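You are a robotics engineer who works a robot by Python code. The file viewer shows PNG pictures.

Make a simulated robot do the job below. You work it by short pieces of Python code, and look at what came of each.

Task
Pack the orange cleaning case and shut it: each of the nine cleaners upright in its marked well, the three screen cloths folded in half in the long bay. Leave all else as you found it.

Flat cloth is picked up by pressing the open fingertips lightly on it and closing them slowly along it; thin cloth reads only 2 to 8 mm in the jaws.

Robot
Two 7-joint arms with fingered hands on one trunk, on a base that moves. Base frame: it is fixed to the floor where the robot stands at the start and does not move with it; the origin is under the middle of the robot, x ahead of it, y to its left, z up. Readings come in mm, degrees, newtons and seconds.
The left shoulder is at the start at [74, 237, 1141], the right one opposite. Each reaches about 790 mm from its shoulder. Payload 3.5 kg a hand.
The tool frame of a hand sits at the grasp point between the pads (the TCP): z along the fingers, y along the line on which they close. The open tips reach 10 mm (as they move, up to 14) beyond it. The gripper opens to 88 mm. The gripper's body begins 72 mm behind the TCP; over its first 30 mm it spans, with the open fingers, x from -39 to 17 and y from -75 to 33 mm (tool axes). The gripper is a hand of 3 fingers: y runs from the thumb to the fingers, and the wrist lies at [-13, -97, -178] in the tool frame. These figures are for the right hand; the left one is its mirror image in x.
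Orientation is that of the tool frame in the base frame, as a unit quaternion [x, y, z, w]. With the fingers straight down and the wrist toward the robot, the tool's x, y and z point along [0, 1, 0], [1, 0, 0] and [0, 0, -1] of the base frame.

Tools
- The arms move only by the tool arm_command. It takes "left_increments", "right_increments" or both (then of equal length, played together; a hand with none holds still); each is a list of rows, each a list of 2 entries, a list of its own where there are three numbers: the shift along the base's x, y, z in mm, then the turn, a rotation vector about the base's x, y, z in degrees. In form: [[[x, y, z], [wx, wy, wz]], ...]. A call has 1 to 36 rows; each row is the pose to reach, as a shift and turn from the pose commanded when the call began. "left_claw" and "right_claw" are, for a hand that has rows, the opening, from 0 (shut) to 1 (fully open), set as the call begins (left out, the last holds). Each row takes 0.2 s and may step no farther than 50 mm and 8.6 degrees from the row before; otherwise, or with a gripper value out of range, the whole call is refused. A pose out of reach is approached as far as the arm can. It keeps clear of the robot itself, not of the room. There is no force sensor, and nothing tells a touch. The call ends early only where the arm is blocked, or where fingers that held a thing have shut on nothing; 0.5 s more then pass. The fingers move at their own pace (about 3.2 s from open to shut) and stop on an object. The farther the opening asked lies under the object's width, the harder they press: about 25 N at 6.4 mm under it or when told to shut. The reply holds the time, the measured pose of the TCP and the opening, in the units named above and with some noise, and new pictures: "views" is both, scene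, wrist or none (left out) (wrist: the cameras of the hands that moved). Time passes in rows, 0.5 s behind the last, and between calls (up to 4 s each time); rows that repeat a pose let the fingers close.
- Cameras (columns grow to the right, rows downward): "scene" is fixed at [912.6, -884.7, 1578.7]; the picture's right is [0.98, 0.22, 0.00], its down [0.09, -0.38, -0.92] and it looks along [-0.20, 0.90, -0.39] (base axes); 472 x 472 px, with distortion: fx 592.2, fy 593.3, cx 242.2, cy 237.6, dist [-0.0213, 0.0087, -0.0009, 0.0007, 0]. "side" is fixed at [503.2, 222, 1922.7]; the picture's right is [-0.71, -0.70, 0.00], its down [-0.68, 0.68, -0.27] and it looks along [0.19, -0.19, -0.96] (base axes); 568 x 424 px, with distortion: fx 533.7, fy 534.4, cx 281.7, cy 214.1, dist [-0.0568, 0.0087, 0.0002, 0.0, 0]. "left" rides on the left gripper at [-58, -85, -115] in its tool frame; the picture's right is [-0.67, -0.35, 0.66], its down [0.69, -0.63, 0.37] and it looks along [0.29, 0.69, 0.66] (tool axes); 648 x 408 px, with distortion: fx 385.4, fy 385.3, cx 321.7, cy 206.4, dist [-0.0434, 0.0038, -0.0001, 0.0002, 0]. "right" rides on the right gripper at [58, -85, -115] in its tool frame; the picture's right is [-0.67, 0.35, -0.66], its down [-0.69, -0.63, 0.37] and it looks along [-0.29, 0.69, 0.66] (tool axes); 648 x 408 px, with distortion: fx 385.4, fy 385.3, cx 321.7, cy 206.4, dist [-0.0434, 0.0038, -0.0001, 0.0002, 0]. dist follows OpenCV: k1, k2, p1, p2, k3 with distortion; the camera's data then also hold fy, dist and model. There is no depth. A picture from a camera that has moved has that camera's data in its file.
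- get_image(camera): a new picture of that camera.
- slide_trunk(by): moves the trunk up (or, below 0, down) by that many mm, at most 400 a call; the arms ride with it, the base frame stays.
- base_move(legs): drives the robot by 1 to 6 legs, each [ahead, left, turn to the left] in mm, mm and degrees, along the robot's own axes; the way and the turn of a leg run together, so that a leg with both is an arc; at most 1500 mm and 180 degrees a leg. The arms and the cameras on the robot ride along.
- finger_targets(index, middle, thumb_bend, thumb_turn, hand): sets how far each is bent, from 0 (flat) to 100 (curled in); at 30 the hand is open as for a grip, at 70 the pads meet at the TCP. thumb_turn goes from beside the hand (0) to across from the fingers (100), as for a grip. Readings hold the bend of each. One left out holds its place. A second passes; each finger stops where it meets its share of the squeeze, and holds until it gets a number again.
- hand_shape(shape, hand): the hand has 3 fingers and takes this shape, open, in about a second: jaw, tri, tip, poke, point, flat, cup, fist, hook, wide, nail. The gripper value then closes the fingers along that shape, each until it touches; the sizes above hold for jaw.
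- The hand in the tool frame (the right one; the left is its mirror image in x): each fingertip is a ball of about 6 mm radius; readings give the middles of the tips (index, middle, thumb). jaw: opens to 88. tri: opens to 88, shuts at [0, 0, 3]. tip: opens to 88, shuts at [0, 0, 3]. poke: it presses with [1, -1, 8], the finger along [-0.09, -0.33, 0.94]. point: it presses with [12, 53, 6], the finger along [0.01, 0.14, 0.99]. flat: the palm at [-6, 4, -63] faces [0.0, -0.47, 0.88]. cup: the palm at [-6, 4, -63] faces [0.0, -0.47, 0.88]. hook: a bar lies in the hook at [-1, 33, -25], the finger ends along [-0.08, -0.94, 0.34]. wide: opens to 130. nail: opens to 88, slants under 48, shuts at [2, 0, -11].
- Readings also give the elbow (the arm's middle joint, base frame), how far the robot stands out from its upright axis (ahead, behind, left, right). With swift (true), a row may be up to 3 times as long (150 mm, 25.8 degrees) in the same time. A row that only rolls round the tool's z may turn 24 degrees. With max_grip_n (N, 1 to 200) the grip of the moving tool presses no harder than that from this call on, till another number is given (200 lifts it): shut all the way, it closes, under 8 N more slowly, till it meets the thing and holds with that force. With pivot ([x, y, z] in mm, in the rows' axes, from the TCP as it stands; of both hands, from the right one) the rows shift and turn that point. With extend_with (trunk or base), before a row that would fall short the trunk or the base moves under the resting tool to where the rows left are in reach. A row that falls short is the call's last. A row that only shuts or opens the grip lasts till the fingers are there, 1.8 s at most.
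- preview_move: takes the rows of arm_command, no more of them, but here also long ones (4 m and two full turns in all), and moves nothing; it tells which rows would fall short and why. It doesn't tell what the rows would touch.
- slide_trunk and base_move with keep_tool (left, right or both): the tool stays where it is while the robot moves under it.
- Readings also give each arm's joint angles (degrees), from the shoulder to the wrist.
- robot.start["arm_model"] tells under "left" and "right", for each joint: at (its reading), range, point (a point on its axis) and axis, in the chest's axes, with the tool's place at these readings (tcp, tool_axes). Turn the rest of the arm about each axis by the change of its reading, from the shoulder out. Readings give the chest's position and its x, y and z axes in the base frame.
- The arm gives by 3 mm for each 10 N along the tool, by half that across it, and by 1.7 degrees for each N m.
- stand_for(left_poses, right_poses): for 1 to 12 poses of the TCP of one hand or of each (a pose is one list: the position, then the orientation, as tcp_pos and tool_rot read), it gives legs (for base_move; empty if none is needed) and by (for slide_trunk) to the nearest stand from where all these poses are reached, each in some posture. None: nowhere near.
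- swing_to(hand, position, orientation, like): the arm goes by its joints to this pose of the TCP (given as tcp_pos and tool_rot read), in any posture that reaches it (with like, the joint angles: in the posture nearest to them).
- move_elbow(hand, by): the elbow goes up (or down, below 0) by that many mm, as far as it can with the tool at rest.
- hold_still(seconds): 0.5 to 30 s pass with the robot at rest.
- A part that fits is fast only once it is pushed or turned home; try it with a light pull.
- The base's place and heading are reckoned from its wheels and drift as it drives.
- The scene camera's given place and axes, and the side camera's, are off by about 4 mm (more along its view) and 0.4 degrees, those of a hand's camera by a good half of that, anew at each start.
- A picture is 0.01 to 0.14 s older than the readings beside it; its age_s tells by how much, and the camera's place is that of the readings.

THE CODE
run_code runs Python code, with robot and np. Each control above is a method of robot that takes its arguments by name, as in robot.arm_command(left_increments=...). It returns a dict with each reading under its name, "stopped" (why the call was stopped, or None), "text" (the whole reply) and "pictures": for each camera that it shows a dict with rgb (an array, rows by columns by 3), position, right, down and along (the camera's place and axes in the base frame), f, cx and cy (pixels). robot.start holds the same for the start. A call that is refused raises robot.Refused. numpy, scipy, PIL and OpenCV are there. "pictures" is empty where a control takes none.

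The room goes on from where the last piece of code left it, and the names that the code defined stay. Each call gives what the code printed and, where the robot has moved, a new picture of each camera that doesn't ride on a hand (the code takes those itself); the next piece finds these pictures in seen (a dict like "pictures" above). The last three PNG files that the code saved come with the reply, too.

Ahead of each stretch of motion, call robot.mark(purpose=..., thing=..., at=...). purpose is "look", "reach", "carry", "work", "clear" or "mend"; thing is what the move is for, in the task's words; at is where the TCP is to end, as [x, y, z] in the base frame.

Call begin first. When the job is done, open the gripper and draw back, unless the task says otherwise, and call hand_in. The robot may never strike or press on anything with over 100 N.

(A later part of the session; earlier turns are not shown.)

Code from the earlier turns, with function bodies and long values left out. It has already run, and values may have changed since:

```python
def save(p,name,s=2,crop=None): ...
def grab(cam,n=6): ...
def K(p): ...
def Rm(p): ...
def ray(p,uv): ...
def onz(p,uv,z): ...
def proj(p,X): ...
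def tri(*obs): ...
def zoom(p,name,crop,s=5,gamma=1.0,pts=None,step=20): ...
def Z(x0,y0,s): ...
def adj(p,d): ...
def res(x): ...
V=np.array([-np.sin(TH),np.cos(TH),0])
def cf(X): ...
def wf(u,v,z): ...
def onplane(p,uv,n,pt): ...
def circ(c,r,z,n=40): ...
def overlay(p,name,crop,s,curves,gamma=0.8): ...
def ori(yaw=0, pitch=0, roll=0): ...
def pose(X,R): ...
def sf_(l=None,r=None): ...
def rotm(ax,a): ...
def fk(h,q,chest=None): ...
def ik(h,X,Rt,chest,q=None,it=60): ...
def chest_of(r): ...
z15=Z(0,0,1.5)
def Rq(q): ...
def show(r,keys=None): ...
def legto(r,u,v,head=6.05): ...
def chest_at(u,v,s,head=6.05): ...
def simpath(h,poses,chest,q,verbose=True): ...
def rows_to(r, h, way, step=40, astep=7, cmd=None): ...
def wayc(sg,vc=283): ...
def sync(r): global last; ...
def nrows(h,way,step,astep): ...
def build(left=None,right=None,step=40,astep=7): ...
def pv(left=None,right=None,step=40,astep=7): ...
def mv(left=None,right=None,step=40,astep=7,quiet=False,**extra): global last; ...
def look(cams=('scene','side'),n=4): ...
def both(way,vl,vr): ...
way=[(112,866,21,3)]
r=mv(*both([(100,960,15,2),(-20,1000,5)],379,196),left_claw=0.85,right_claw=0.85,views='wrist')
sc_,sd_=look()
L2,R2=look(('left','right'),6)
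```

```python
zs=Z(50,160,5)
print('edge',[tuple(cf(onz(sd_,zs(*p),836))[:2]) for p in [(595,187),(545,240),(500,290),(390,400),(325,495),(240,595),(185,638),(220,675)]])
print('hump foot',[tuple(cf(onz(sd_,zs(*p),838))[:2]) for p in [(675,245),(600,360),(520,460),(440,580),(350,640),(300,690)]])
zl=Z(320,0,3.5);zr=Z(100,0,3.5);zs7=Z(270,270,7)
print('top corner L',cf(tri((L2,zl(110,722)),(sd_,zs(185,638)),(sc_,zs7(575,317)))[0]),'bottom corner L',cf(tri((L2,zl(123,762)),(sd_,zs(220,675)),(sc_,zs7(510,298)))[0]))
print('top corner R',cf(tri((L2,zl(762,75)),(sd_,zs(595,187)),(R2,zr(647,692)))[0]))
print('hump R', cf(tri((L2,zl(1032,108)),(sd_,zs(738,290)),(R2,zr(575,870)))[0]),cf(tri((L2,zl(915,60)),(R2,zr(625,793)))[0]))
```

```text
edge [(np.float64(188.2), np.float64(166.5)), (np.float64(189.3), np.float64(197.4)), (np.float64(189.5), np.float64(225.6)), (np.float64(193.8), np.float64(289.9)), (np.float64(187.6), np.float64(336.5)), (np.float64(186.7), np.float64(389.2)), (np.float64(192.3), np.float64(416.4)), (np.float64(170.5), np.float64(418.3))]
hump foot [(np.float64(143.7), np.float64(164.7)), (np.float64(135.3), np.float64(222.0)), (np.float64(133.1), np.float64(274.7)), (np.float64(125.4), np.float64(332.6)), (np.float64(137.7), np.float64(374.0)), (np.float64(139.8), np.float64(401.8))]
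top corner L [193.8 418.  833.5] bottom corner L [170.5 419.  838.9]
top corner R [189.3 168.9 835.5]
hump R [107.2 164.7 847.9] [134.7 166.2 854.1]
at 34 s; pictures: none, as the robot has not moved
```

```python
robot.mark(purpose='mend',thing='white screen cloth',at=wf(154,196,845).round().tolist())
way=[(110,930,3),(153.5,880,-2.5),(153.5,852,-2.5,2)]
pv(*both(way,383,197))
r=mv(*both(way,383,197),left_claw=0.48,right_claw=0.48,views='wrist')
save(r['pictures']['left'],'l.png',1.5);save(r['pictures']['right'],'r.png',1.5)
sc_,sd_=look()
zoom(sc_,'a.png',(270,250,410,390),7,0.8)
```

```text
every row is in reach
left t 36.8 at [154.3 382.6 850.6] err [ 0.8 -0.3 -1.4] rot [ 0.   0.  -0.1] w 41.7 tips [[-5.0, 26.5, 2.4], [8.9, 26.6, 2.9], [-0.6, -27.5, 1.7]] q [ 90.  23. -45.  44.  66. -82.  59.]
right t 36.8 at [154.1 197.2 850.9] err [ 0.6  0.2 -1.1] rot [-0.  -0.2  0.1] w 42.1 tips [[4.4, 28.0, 2.3], [-8.9, 27.4, 3.1], [-0.4, -28.5, 3.0]] q [ 109.   30. -103.   45. -104.   56. -149.]
at 37 s; pictures: scene, side, l.png, r.png, a.png
```

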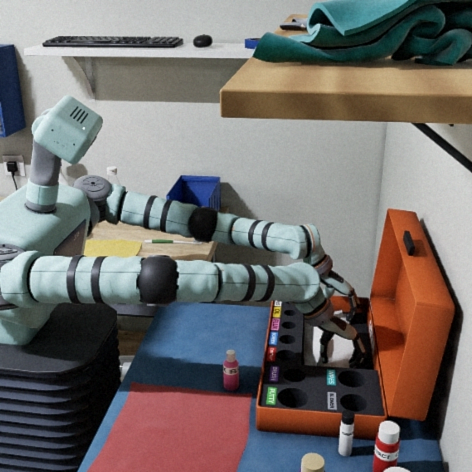

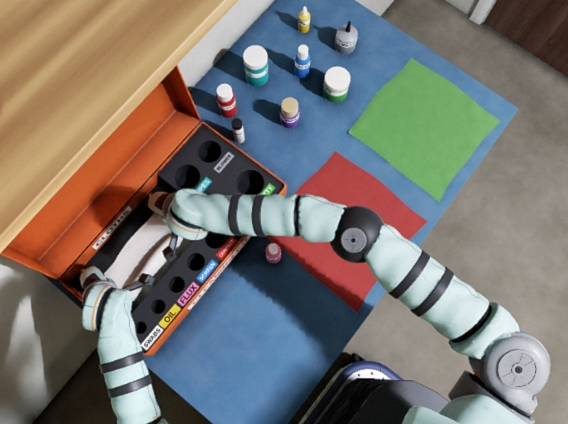

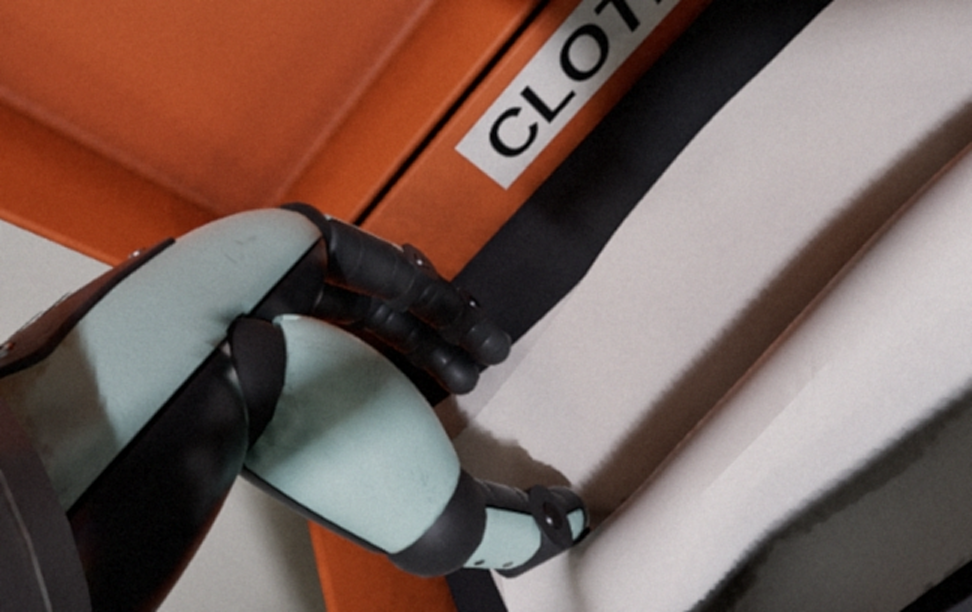

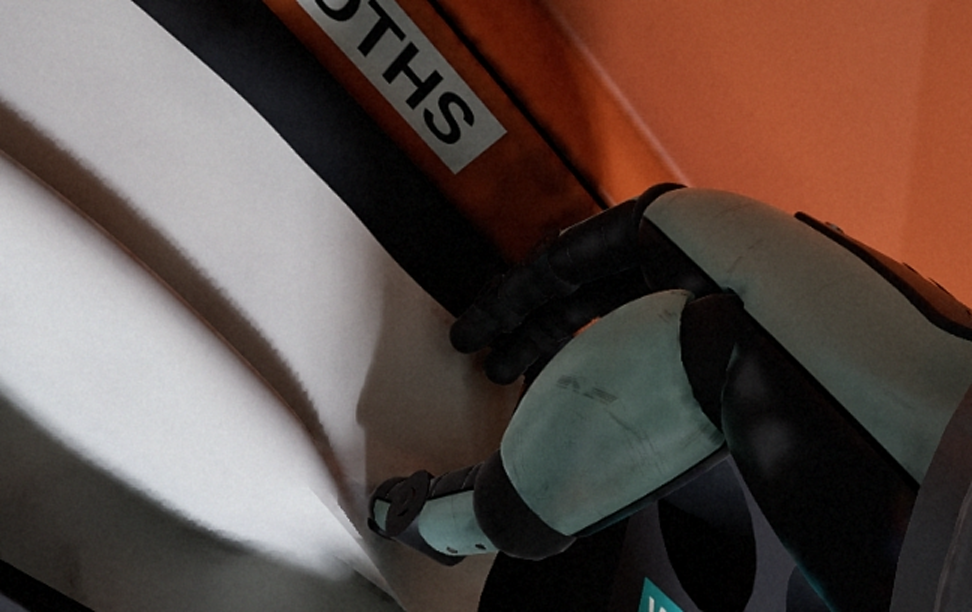

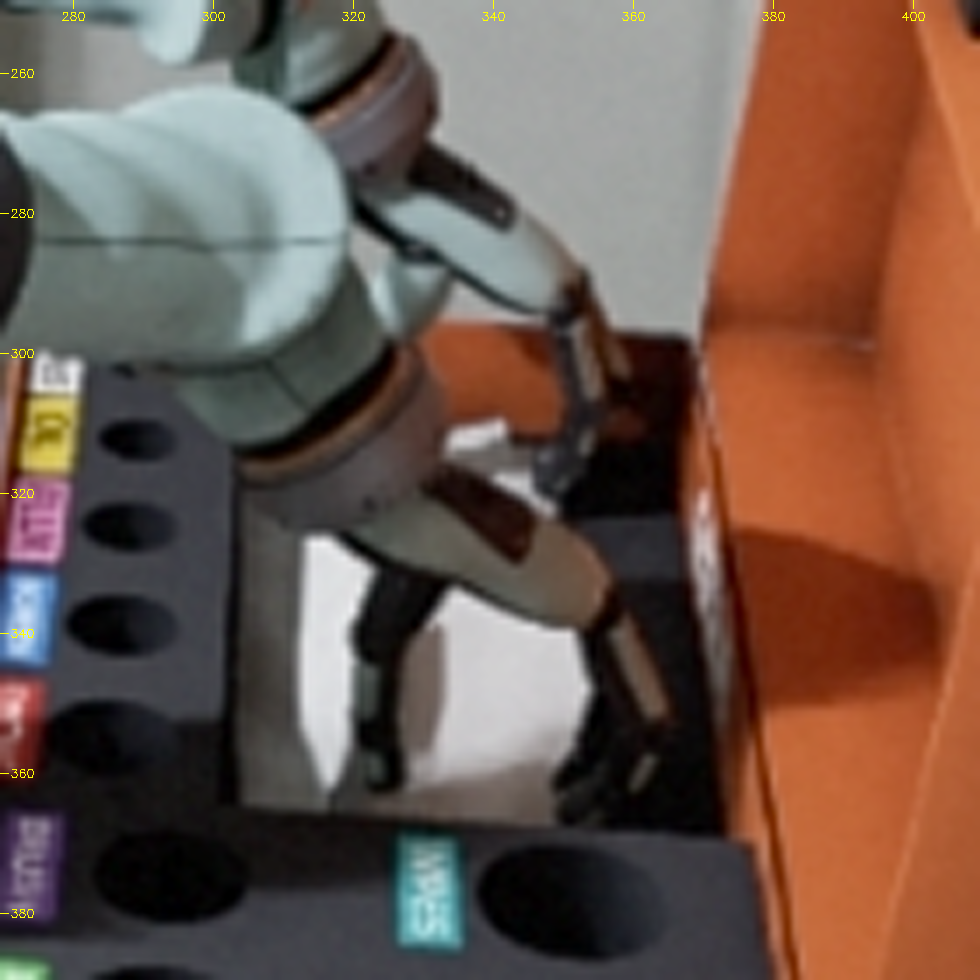

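```python
Lp,Rp=r['pictures']['left'],r['pictures']['right']
print([cf(onz(Lp,z15(*p),834)) for p in [(520,340),(585,275),(435,405)]],[cf(onz(Rp,z15(*p),834)) for p in [(455,315),(400,265)]])
r=mv(*both([(153.5,841.5,-2.5,2)],383,197),views='wrist')
save(r['pictures']['left'],'l.png',1.5);zoom(r['pictures']['right'],'r.png',(0,0,648,408),1.5,0.6,step=100)
```

```text
[array([184.1, 374.6, 834. ]), array([184.5, 346. , 834. ]), array([189.7, 413.2, 834. ])] [array([193.8, 207.3, 834. ]), array([192.2, 231.3, 834. ])]
left t 37.7 at [153.7 382.5 845. ] err [ 0.2 -0.4  3.5] rot [-0.1 -0.5 -0. ] w 42.1 tips [[-5.0, 26.5, 2.4], [8.9, 26.6, 2.9], [-0.6, -27.5, 1.7]] q [ 89.  22. -45.  43.  64. -80.  58.]
right t 37.7 at [153.1 196.9 845.9] err [-0.4 -0.2  4.4] rot [-0.1 -0.8  0.3] w 42.5 tips [[4.4, 28.0, 2.3], [-8.9, 27.4, 3.1], [-0.4, -28.5, 3.0]] q [ 108.   29. -103.   45. -105.   55. -149.]
at 38 s; pictures: scene, side, l.png, r.png
```

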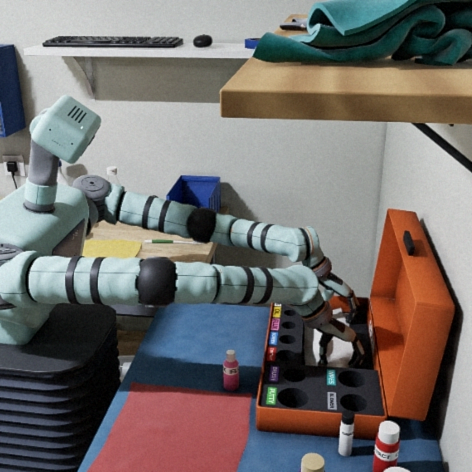

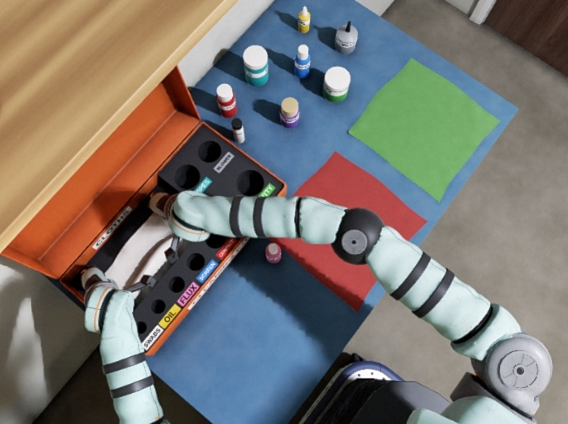

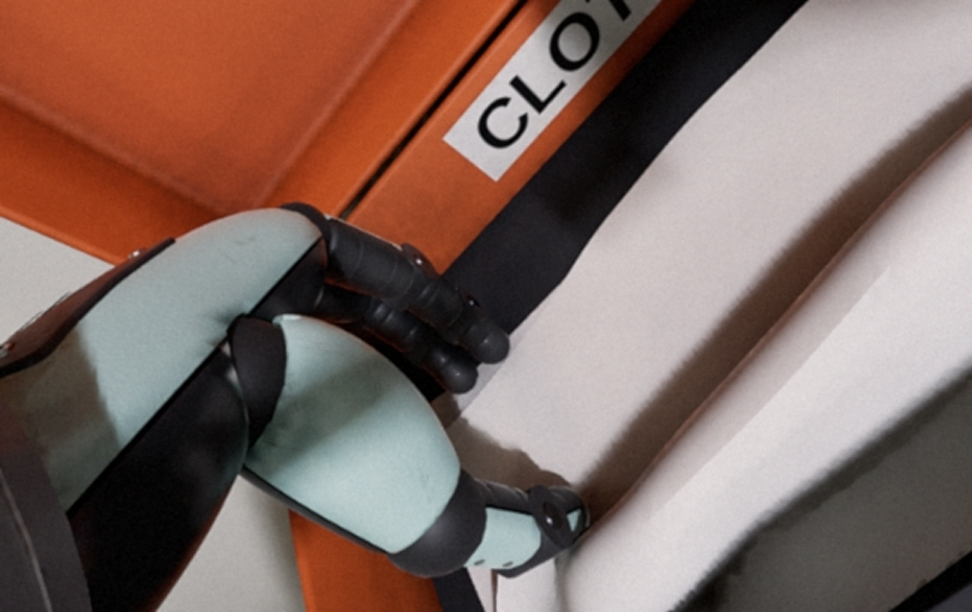

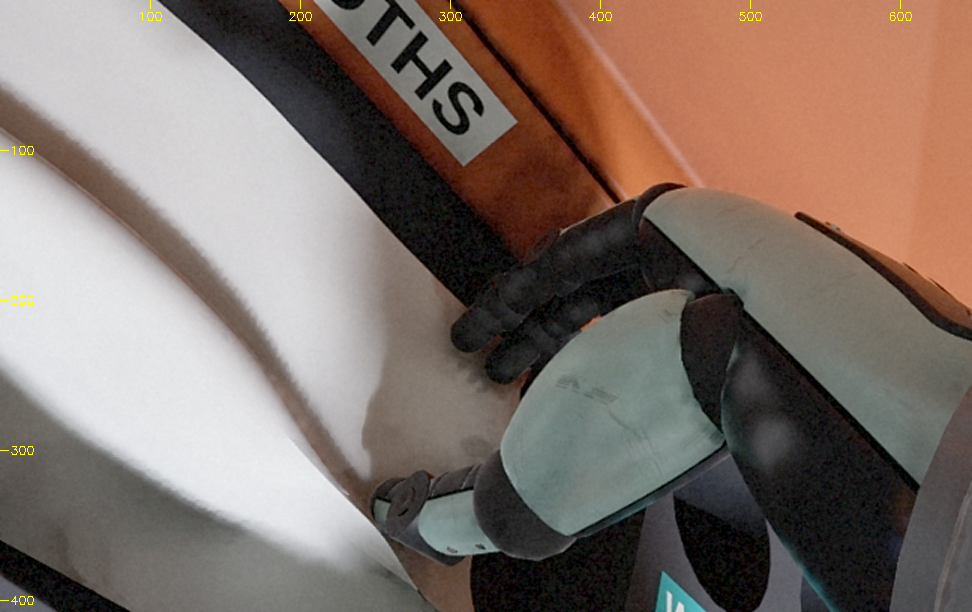

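```python
r=mv(*both([(153.5,842.5,-0.7,2)],383,197))
r=mv(*both([(153.5,842.5,-0.7,1)],383,197),left_claw=0.2,right_claw=0.2,views='wrist')
save(r['pictures']['left'],'l.png',1.5);zoom(r['pictures']['right'],'r.png',(0,0,648,408),1.5,0.6,step=100)
```

```text
left t 38.5 at [153.2 382.5 845. ] err [-0.3 -0.5  2.5] rot [-0.1 -0.2 -0.1] w 41.3 tips [[-5.0, 26.5, 2.4], [9.7, 27.4, 3.9], [-0.2, -26.9, 2.4]] q [ 88.  24. -46.  46.  63. -80.  60.]
right t 38.5 at [153.2 196.8 845.9] err [-0.3 -0.2  3.4] rot [ 0.1 -0.4  0.3] w 41.0 tips [[4.8, 26.7, 4.2], [-8.9, 27.4, 3.1], [-0.4, -28.5, 3.0]] q [ 109.   30. -104.   48. -107.   53. -145.]
left t 39.6 at [153.3 382.8 843. ] err [-0.2 -0.2  0.5] rot [-0.  -0.1 -0.1] w 16.0 tips [[-4.1, 9.9, 0.7], [8.3, 11.6, 0.7], [-0.5, -1.3, -1.4]] q [ 88.  24. -46.  47.  63. -80.  60.]
right t 39.6 at [153.2 196.6 843.9] err [-0.3 -0.5  1.4] rot [-0.   0.   0.3] w 14.0 tips [[5.6, 8.7, 0.7], [-8.9, 9.2, 0.6], [1.5, -2.6, -2.0]] q [ 108.   30. -104.   48. -106.   54. -145.]
at 40 s; pictures: scene, side, l.png, r.png
```

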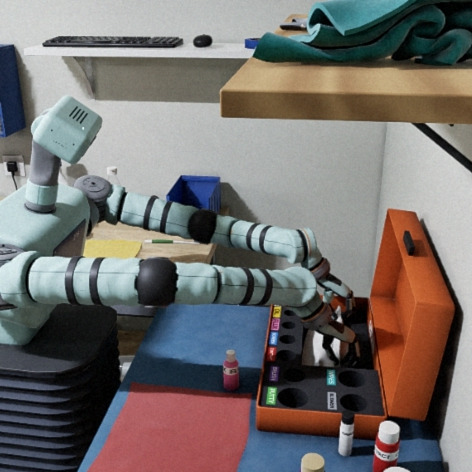

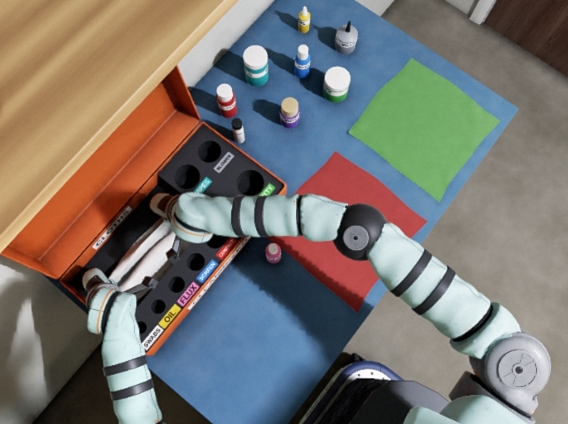

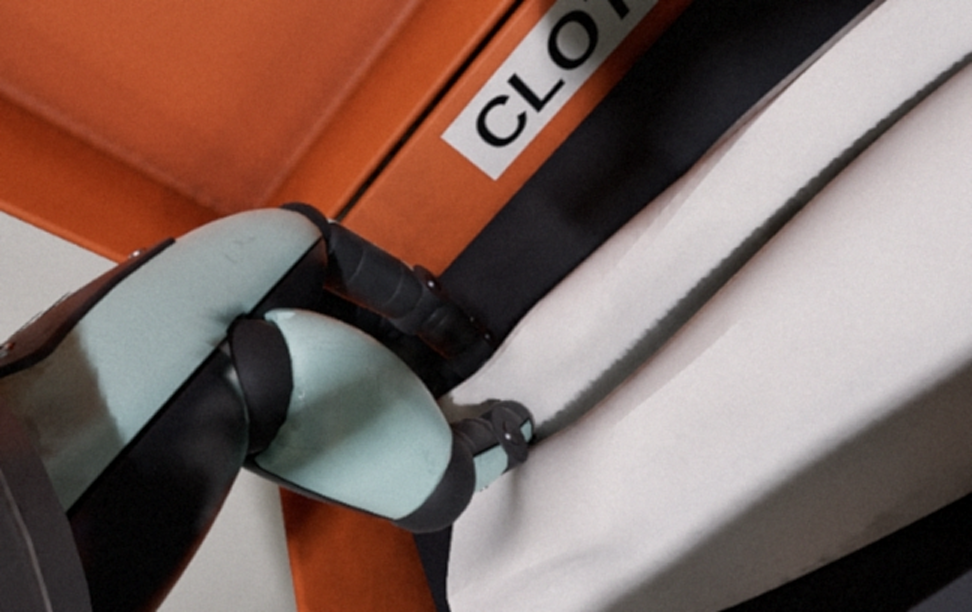

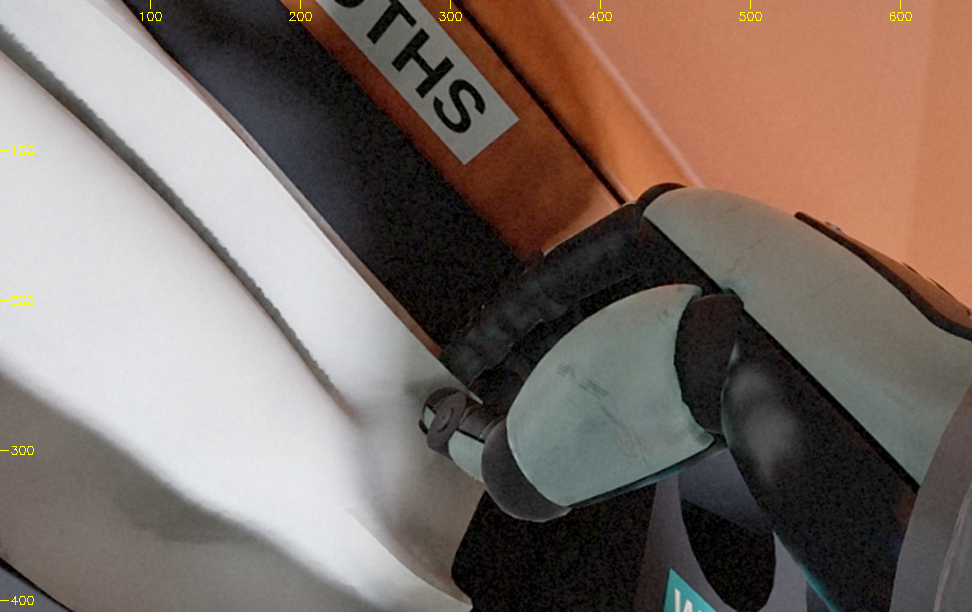

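```python
r=mv(*both([(153.5,842.5,-0.7,1)],383,197),left_claw=0.0,right_claw=0.0)
r=mv(*both([(150,865,0,2),(135,920,10,3),(140,975,20,3)],383,197),views='wrist')
save(r['pictures']['left'],'l.png',1.5);zoom(r['pictures']['right'],'r.png',(0,0,648,408),1.5,0.6,step=100)
sc_,sd_=look()
zoom(sc_,'a.png',(270,230,410,390),6,0.8)
```

```text
left t 41.6 at [153.2 383.4 843.1] err [-0.4  0.4  0.6] rot [ 0.  -0.  -0.1] w 9.0 tips [[-5.7, 8.2, 2.7], [7.7, 9.7, 1.5], [-1.0, -5.2, -0.2]] q [ 88.  24. -46.  47.  63. -80.  60.]
right t 41.6 at [153.2 196.8 845. ] err [-0.3 -0.2  2.5] rot [ 0.  -0.   0.3] w 3.9 tips [[5.0, 4.5, 2.5], [-8.3, 6.3, 1.9], [0.9, -6.3, 0.7]] q [ 108.   30. -104.   48. -106.   54. -145.]
left t 43.9 at [139.9 383.  974.2] err [-0.1 -0.  -0.8] rot [-0.2 -0.2 -0.2] w 6.2 tips [[-3.2, 8.8, 2.6], [9.9, 8.5, 1.8], [0.3, -4.3, 0.8]] q [ 87.  36. -44.  78.  54. -88.  78.]
right t 43.9 at [139.8 196.7 974.6] err [-0.2 -0.4 -0.4] rot [-0.2  0.2  0.3] w 0.0 tips [[5.0, 4.5, 2.5], [-9.6, 6.9, 3.0], [0.4, -6.1, 2.2]] q [ 124.   45. -109.   79. -135.   53. -110.]
at 44 s; pictures: scene, side, l.png, r.png, a.png
```

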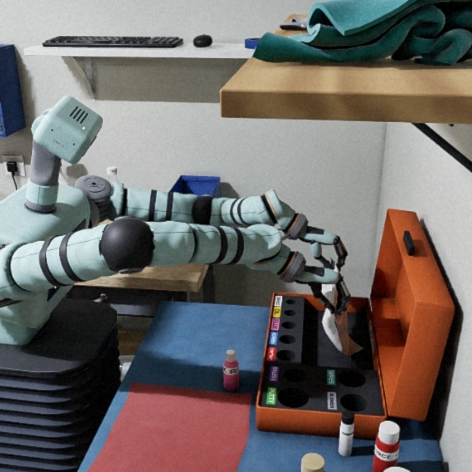

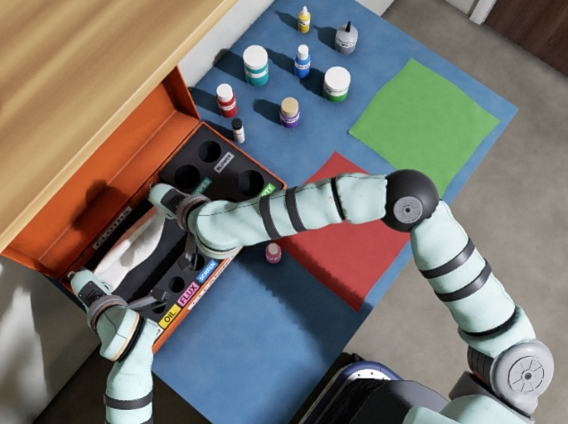

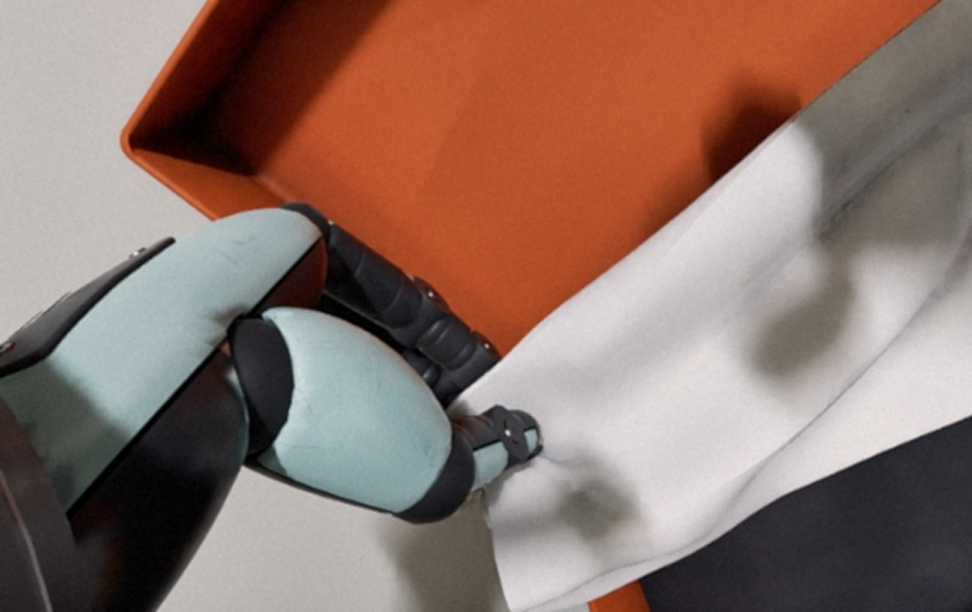

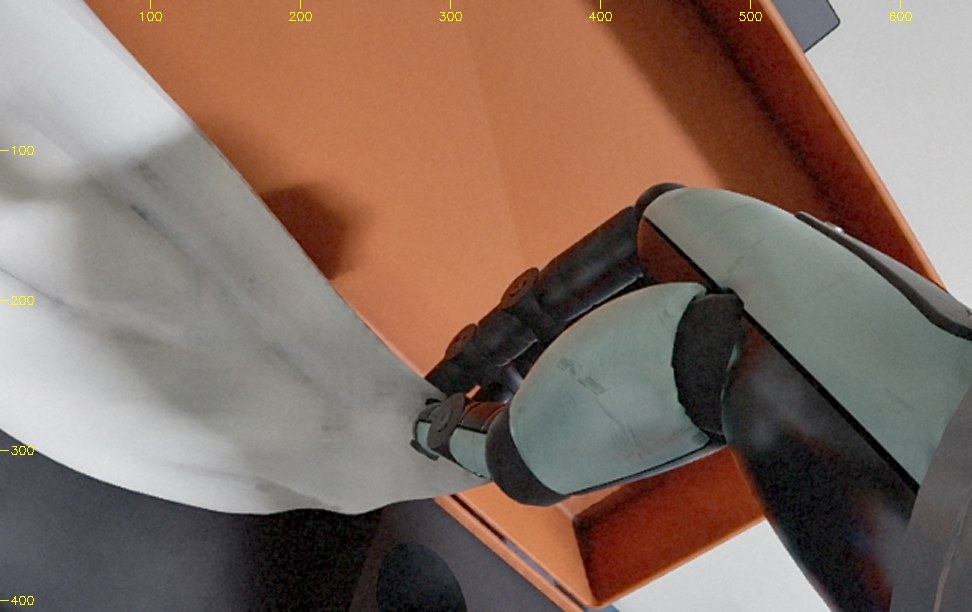

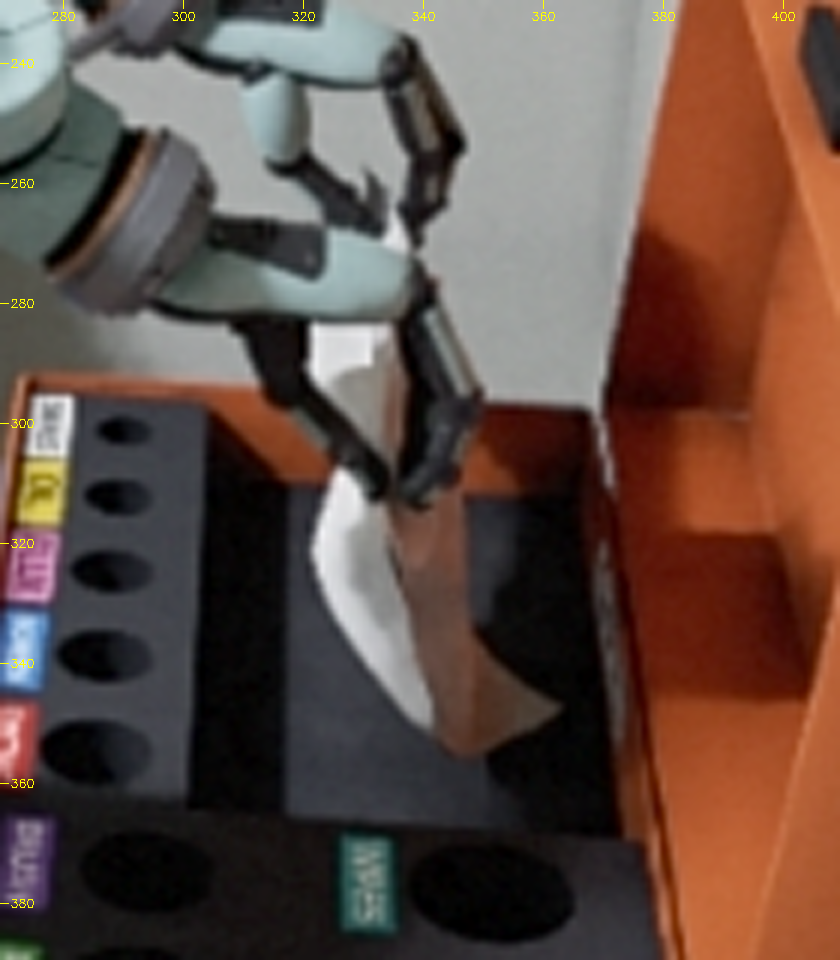

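```python
sc_,sd_,L2,R2=look(('scene','side','left','right'),8)
zoom(sd_,'b.png',(60,160,220,320),6,0.8);zoom(sc_,'a.png',(300,240,390,380),8,0.7);zoom(L2,'c.png',(260,160,648,408),3,1.3)
```

```text
at 44 s; pictures: b.png, a.png, c.png
```

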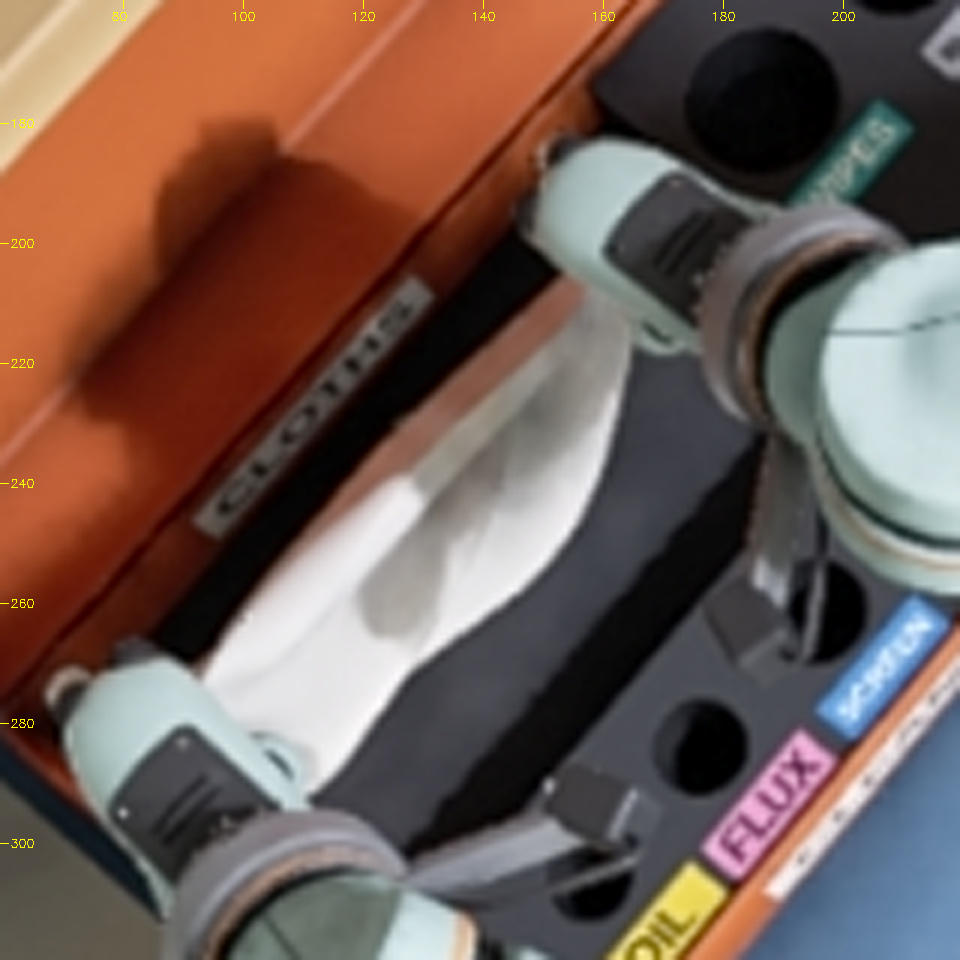

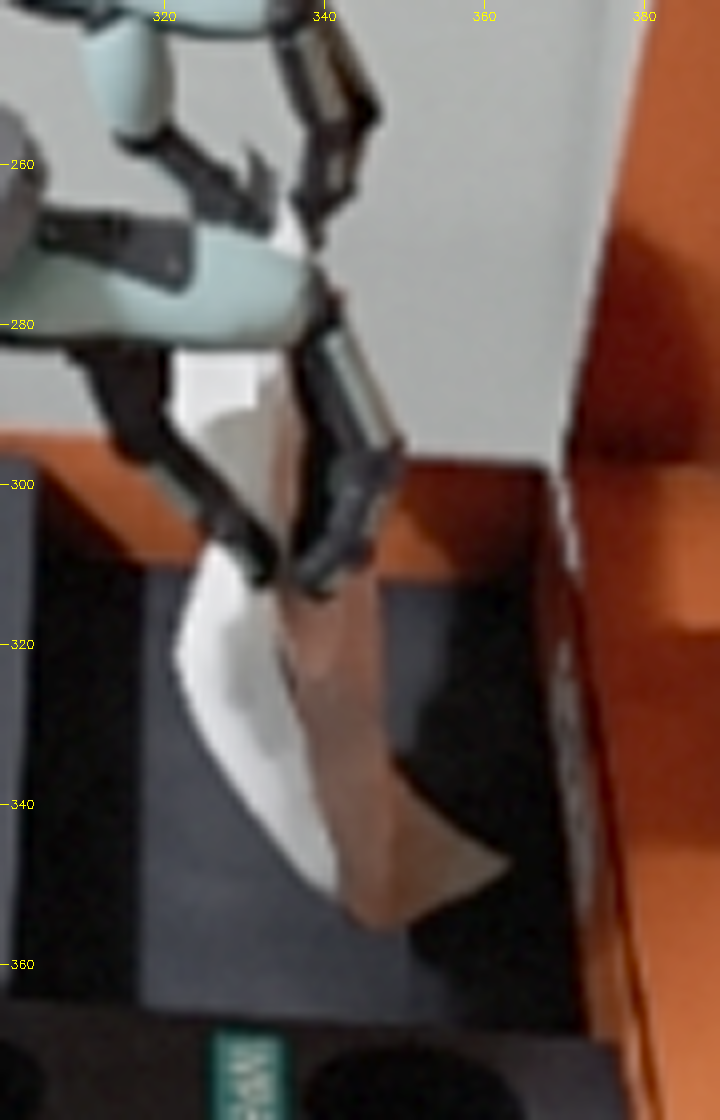

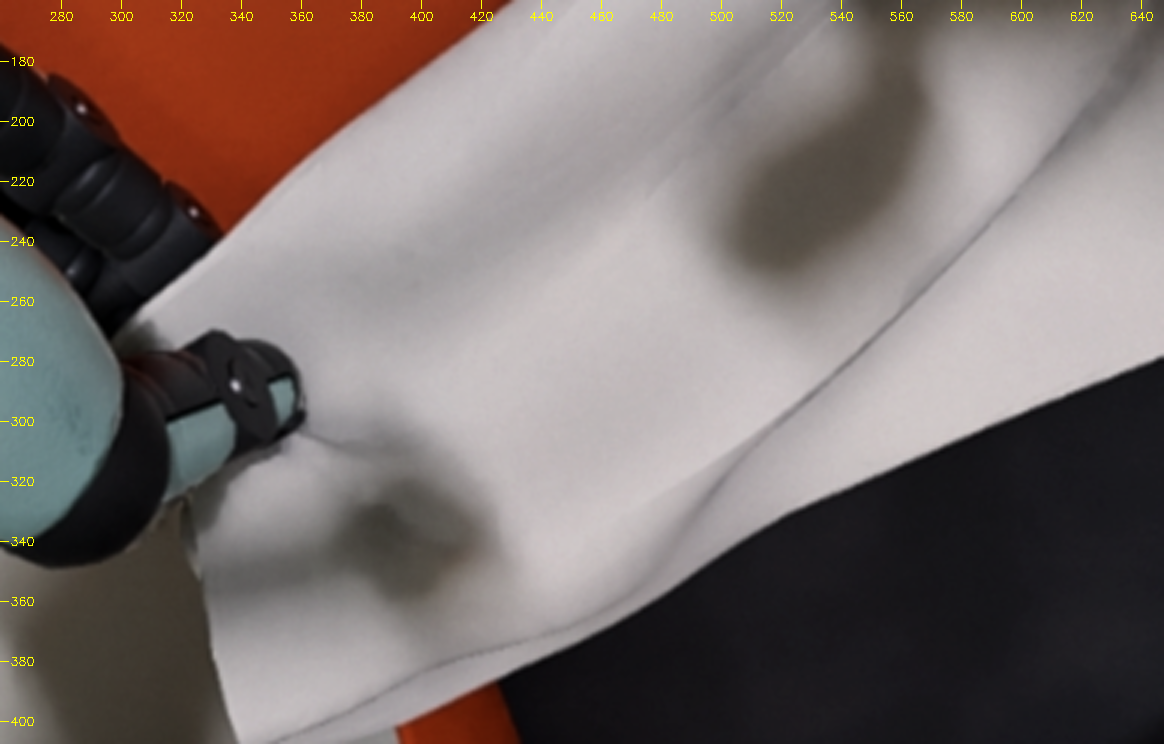

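```python
def curve_tri(p1,uv1,p2,poly):
    poly=np.array(poly,float);best=[]
    for i in range(len(poly)-1):
        for t in np.linspace(0,1,12):
            X,e=tri((p1,uv1),(p2,tuple(poly[i]*(1-t)+poly[i+1]*t)));best.append((e[0],cf(X)))
    best.sort(key=lambda x:x[0]);return best[0]
z8=Z(300,240,8);z6=Z(60,160,6)
polyS=[z8(*p) for p in [(280,600),(282,650),(305,740),(325,830),(340,900),(385,928),(512,862)]]
polyS2=[z8(*p) for p in [(215,545),(185,600),(175,660),(205,740),(260,820),(340,900)]]
for p in [(470,487),(400,503),(350,513),(230,513),(100,480),(0,430)]:
    print(p,curve_tri(R2,z15(*p),sc_,polyS),curve_tri(R2,z15(*p),sc_,polyS2))
for p in [(630,360),(610,450),(570,545),(500,610),(410,680),(370,750),(315,792)]:
    print('side',p,curve_tri(sd_,z6(*p),sc_,polyS2))
for v in (170,200,230,260,290): print(v,cf(onplane(sc_,z8(512,862),V,wf(0,v,0))),cf(onplane(sc_,z8(385,928),V,wf(0,v,0))))
```

```text
(470, 487) (0.0, array([140. , 176.4, 959.8])) (0.3, array([120.3, 189.4, 975.4]))
(400, 503) (0.0, array([147.7, 179.3, 930.9])) (0.1, array([116.8, 197.5, 960.6]))
(350, 513) (0.2, array([152.7, 183.4, 908.9])) (0.0, array([115.7, 203.1, 949.1]))
(230, 513) (1.7, array([160.4, 206.8, 864. ])) (0.0, array([118.6, 220.3, 918.6]))
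(100, 480) (3.6, array([162. , 248. , 835.2])) (0.0, array([124.7, 248.8, 887.9]))
(0, 430) (1.3, array([167. , 286.3, 811.2])) (0.1, array([118.8, 275.7, 889.3]))
side (630, 360) (0.1, array([147.6, 211.7, 876.7]))
side (610, 450) (0.1, array([116.7, 241. , 923.2]))
side (570, 545) (1.2, array([115.9, 272.2, 895.6]))
side (500, 610) (0.0, array([119.3, 302.4, 892.1]))
side (410, 680) (0.2, array([127.1, 338. , 891.9]))
side (370, 750) (0.2, array([162.8, 373.2, 766.1]))
side (315, 792) (0.4, array([177.3, 399.9, 736.3]))
170 [200.9 170.  904.5] [170.7 170.  882.2]
200 [204.5 200.  884.9] [173.4 200.  862. ]
230 [208.1 230.  865.3] [176.1 230.  841.7]
260 [211.7 260.  845.6] [178.8 260.  821.4]
290 [215.3 290.  826. ] [181.5 290.  801.1]
at 44 s; pictures: none, as the robot has not moved
```

```python
def W(u,v,z,p,n=None,yaw=0): return (wf(u,v,z),ori(yaw,p))+((n,) if n else ())
r=mv([W(142,335,978,20,2),W(137,326,957,20,2)],[W(144,149,978,20,2),W(145,140,957,20,2)],views='wrist')
sc_,sd_,L2,R2=look(('scene','side','left','right'),5)
zoom(sd_,'b.png',(80,150,240,310),6,0.8);zoom(sc_,'a.png',(300,250,390,390),8,0.7);zoom(R2,'c.png',(0,0,648,408),1.5,0.7,step=100)
```

```text
left t 46.1 at [137.4 326.3 956. ] err [ 0.3  0.4 -1. ] rot [-0.2 -0.2 -0.2] w 6.2 tips [[-3.2, 8.8, 2.6], [9.9, 8.5, 1.8], [0.3, -4.3, 0.8]] q [ 89.  28. -48.  73.  50. -88.  82.]
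right t 46.1 at [145.7 139.9 955.6] err [ 0.7 -0.  -1.4] rot [-0.1  0.2  0.3] w 0.0 tips [[5.0, 4.5, 2.5], [-9.6, 6.9, 3.0], [-1.0, -5.1, 1.9]] q [ 120.   52. -110.   81. -137.   48. -110.]
at 46 s; pictures: scene, side, b.png, a.png, c.png
```

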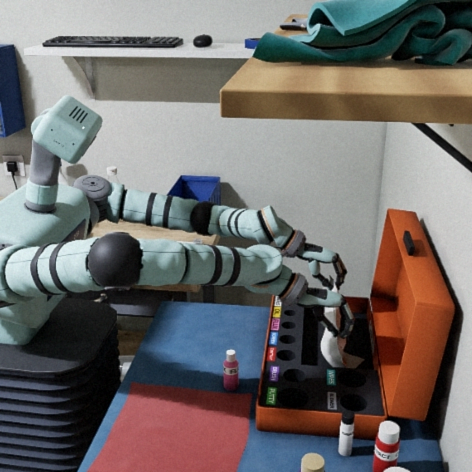

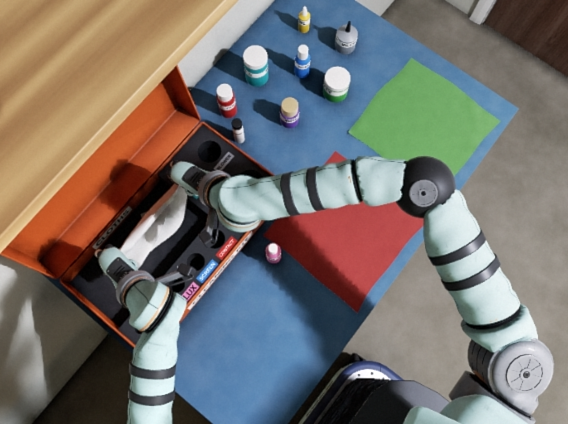

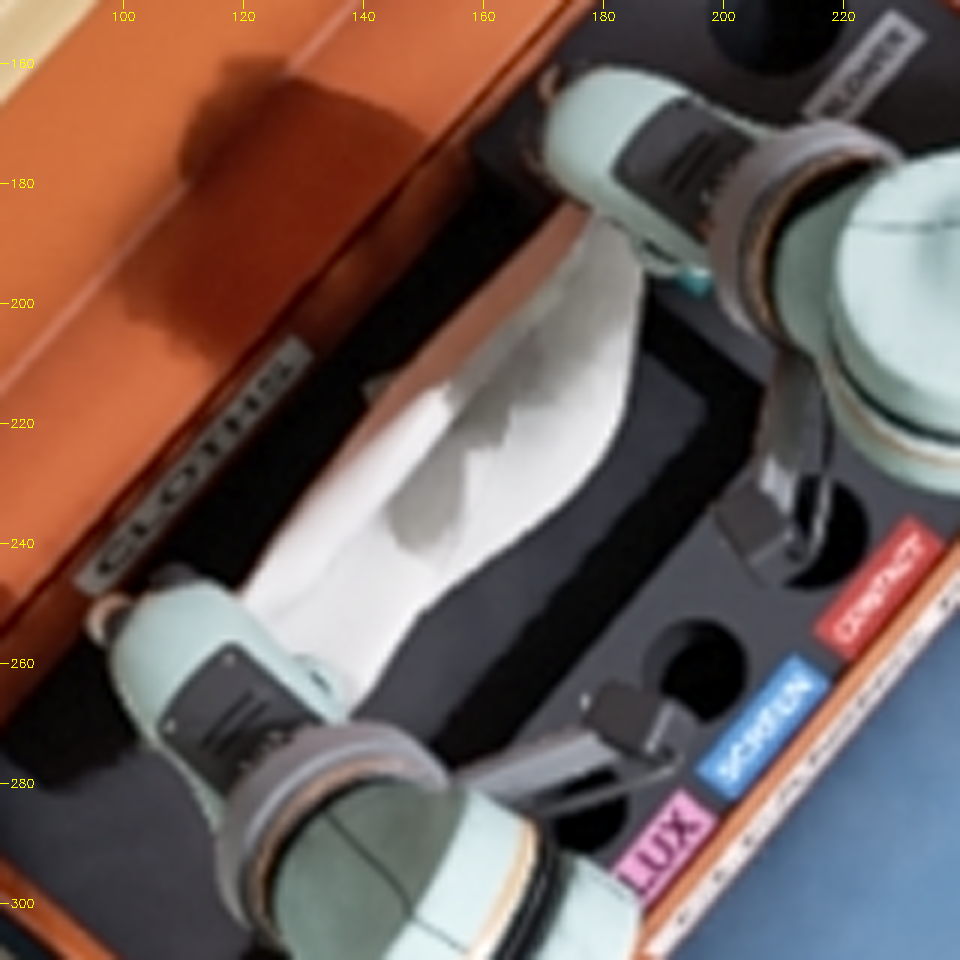

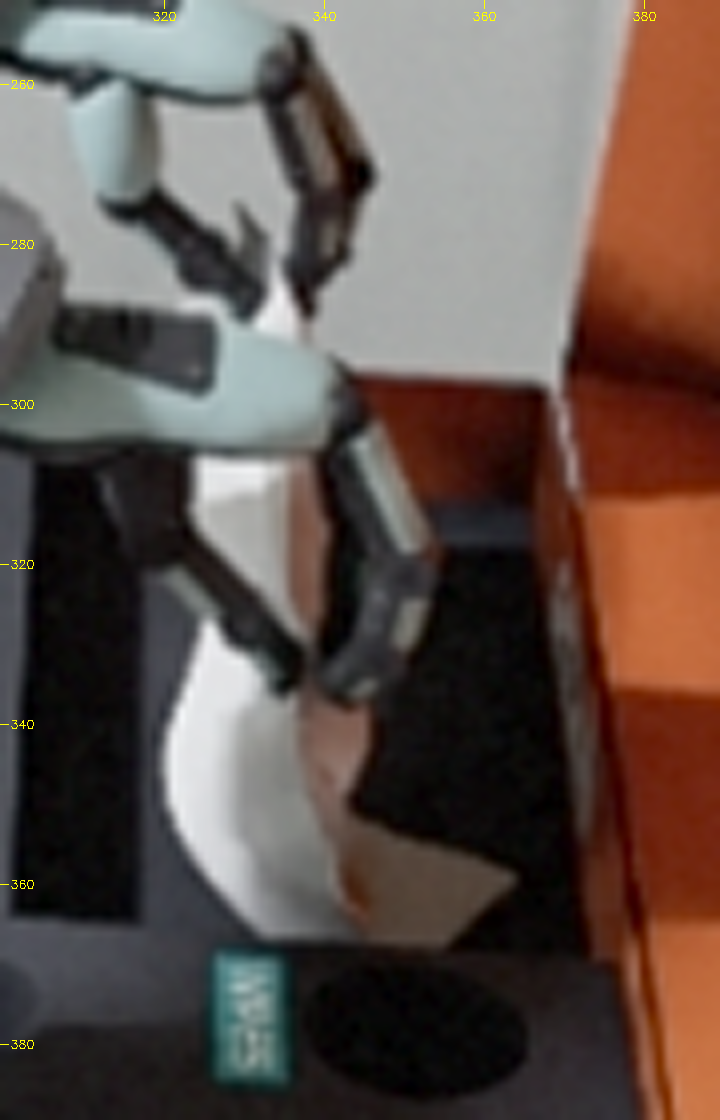

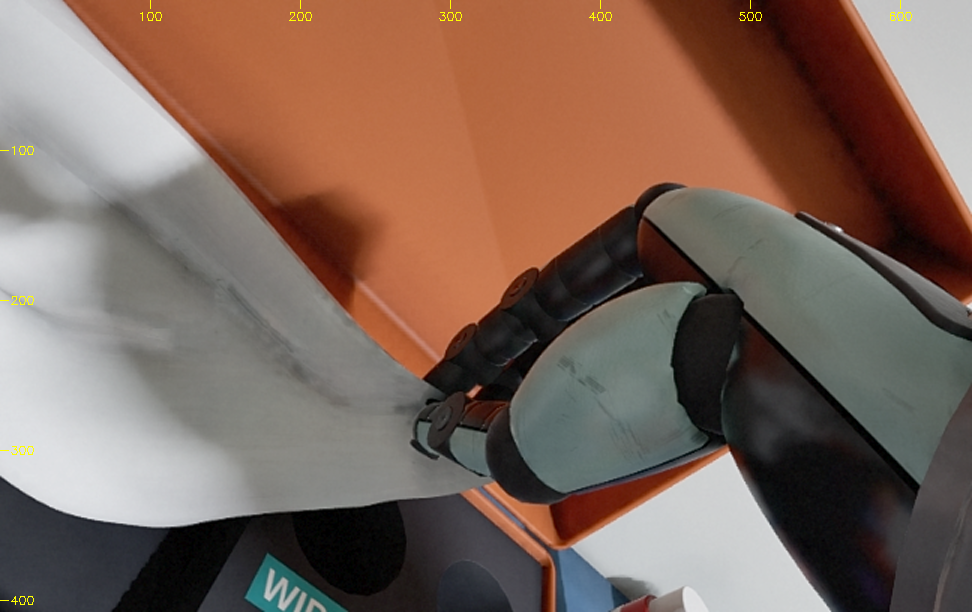

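```python
z8=Z(300,250,8);z6=Z(80,150,6)
X,e=tri((sc_,z8(518,878)),(sd_,z6(362,385)));print(cf(X),e)
print([cf(onz(sc_,z8(*p),834)) for p in [(518,878),(440,948),(355,808),(400,835)]])
```

```text
[212.3 232.1 833.4] [0.0, 0.0]
[array([212.3, 231.3, 834. ]), array([189.6, 196.7, 834. ]), array([169.7, 259.8, 834. ]), array([181.5, 248.1, 834. ])]
at 46 s; pictures: none, as the robot has not moved
```

```python
Lw=[W(140,326,1000,22,2),W(140,300,1012,22,1),W(140,272,1008,22,1),W(140,268,985,22,2)]
Rw=[W(144,140,1000,22,2),W(144,114,1012,22,1),W(144,86,1008,22,1),W(144,82,985,22,2)]
pv(Lw,Rw)
r=mv(Lw,Rw)
sc_,sd_,L2,R2=look(('scene','side','left','right'),5)
zoom(sd_,'b.png',(100,120,260,280),6,0.8);zoom(sc_,'a.png',(300,260,390,400),8,0.7);zoom(R2,'c.png',(0,0,648,408),1.5,0.7,step=100)
```

```text
every row is in reach
left t 48.7 at [140.6 268.4 982.9] err [ 0.5  0.4 -2.1] rot [ 0.   0.1 -0.2] w 6.2 tips [[-3.2, 8.8, 2.6], [9.9, 8.5, 1.8], [0.3, -4.3, 0.8]] q [ 96.  19. -48.  63.  47. -88.  83.]
right t 48.7 at [144.4  82.5 984. ] err [ 0.3  0.6 -1. ] rot [ 0.3 -0.   0.1] w 0.0 tips [[5.0, 4.5, 2.5], [-9.6, 6.9, 3.0], [-1.0, -5.1, 1.9]] q [ 122.   61. -111.   84. -136.   43. -113.]
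at 49 s; pictures: scene, side, b.png, a.png, c.png
```

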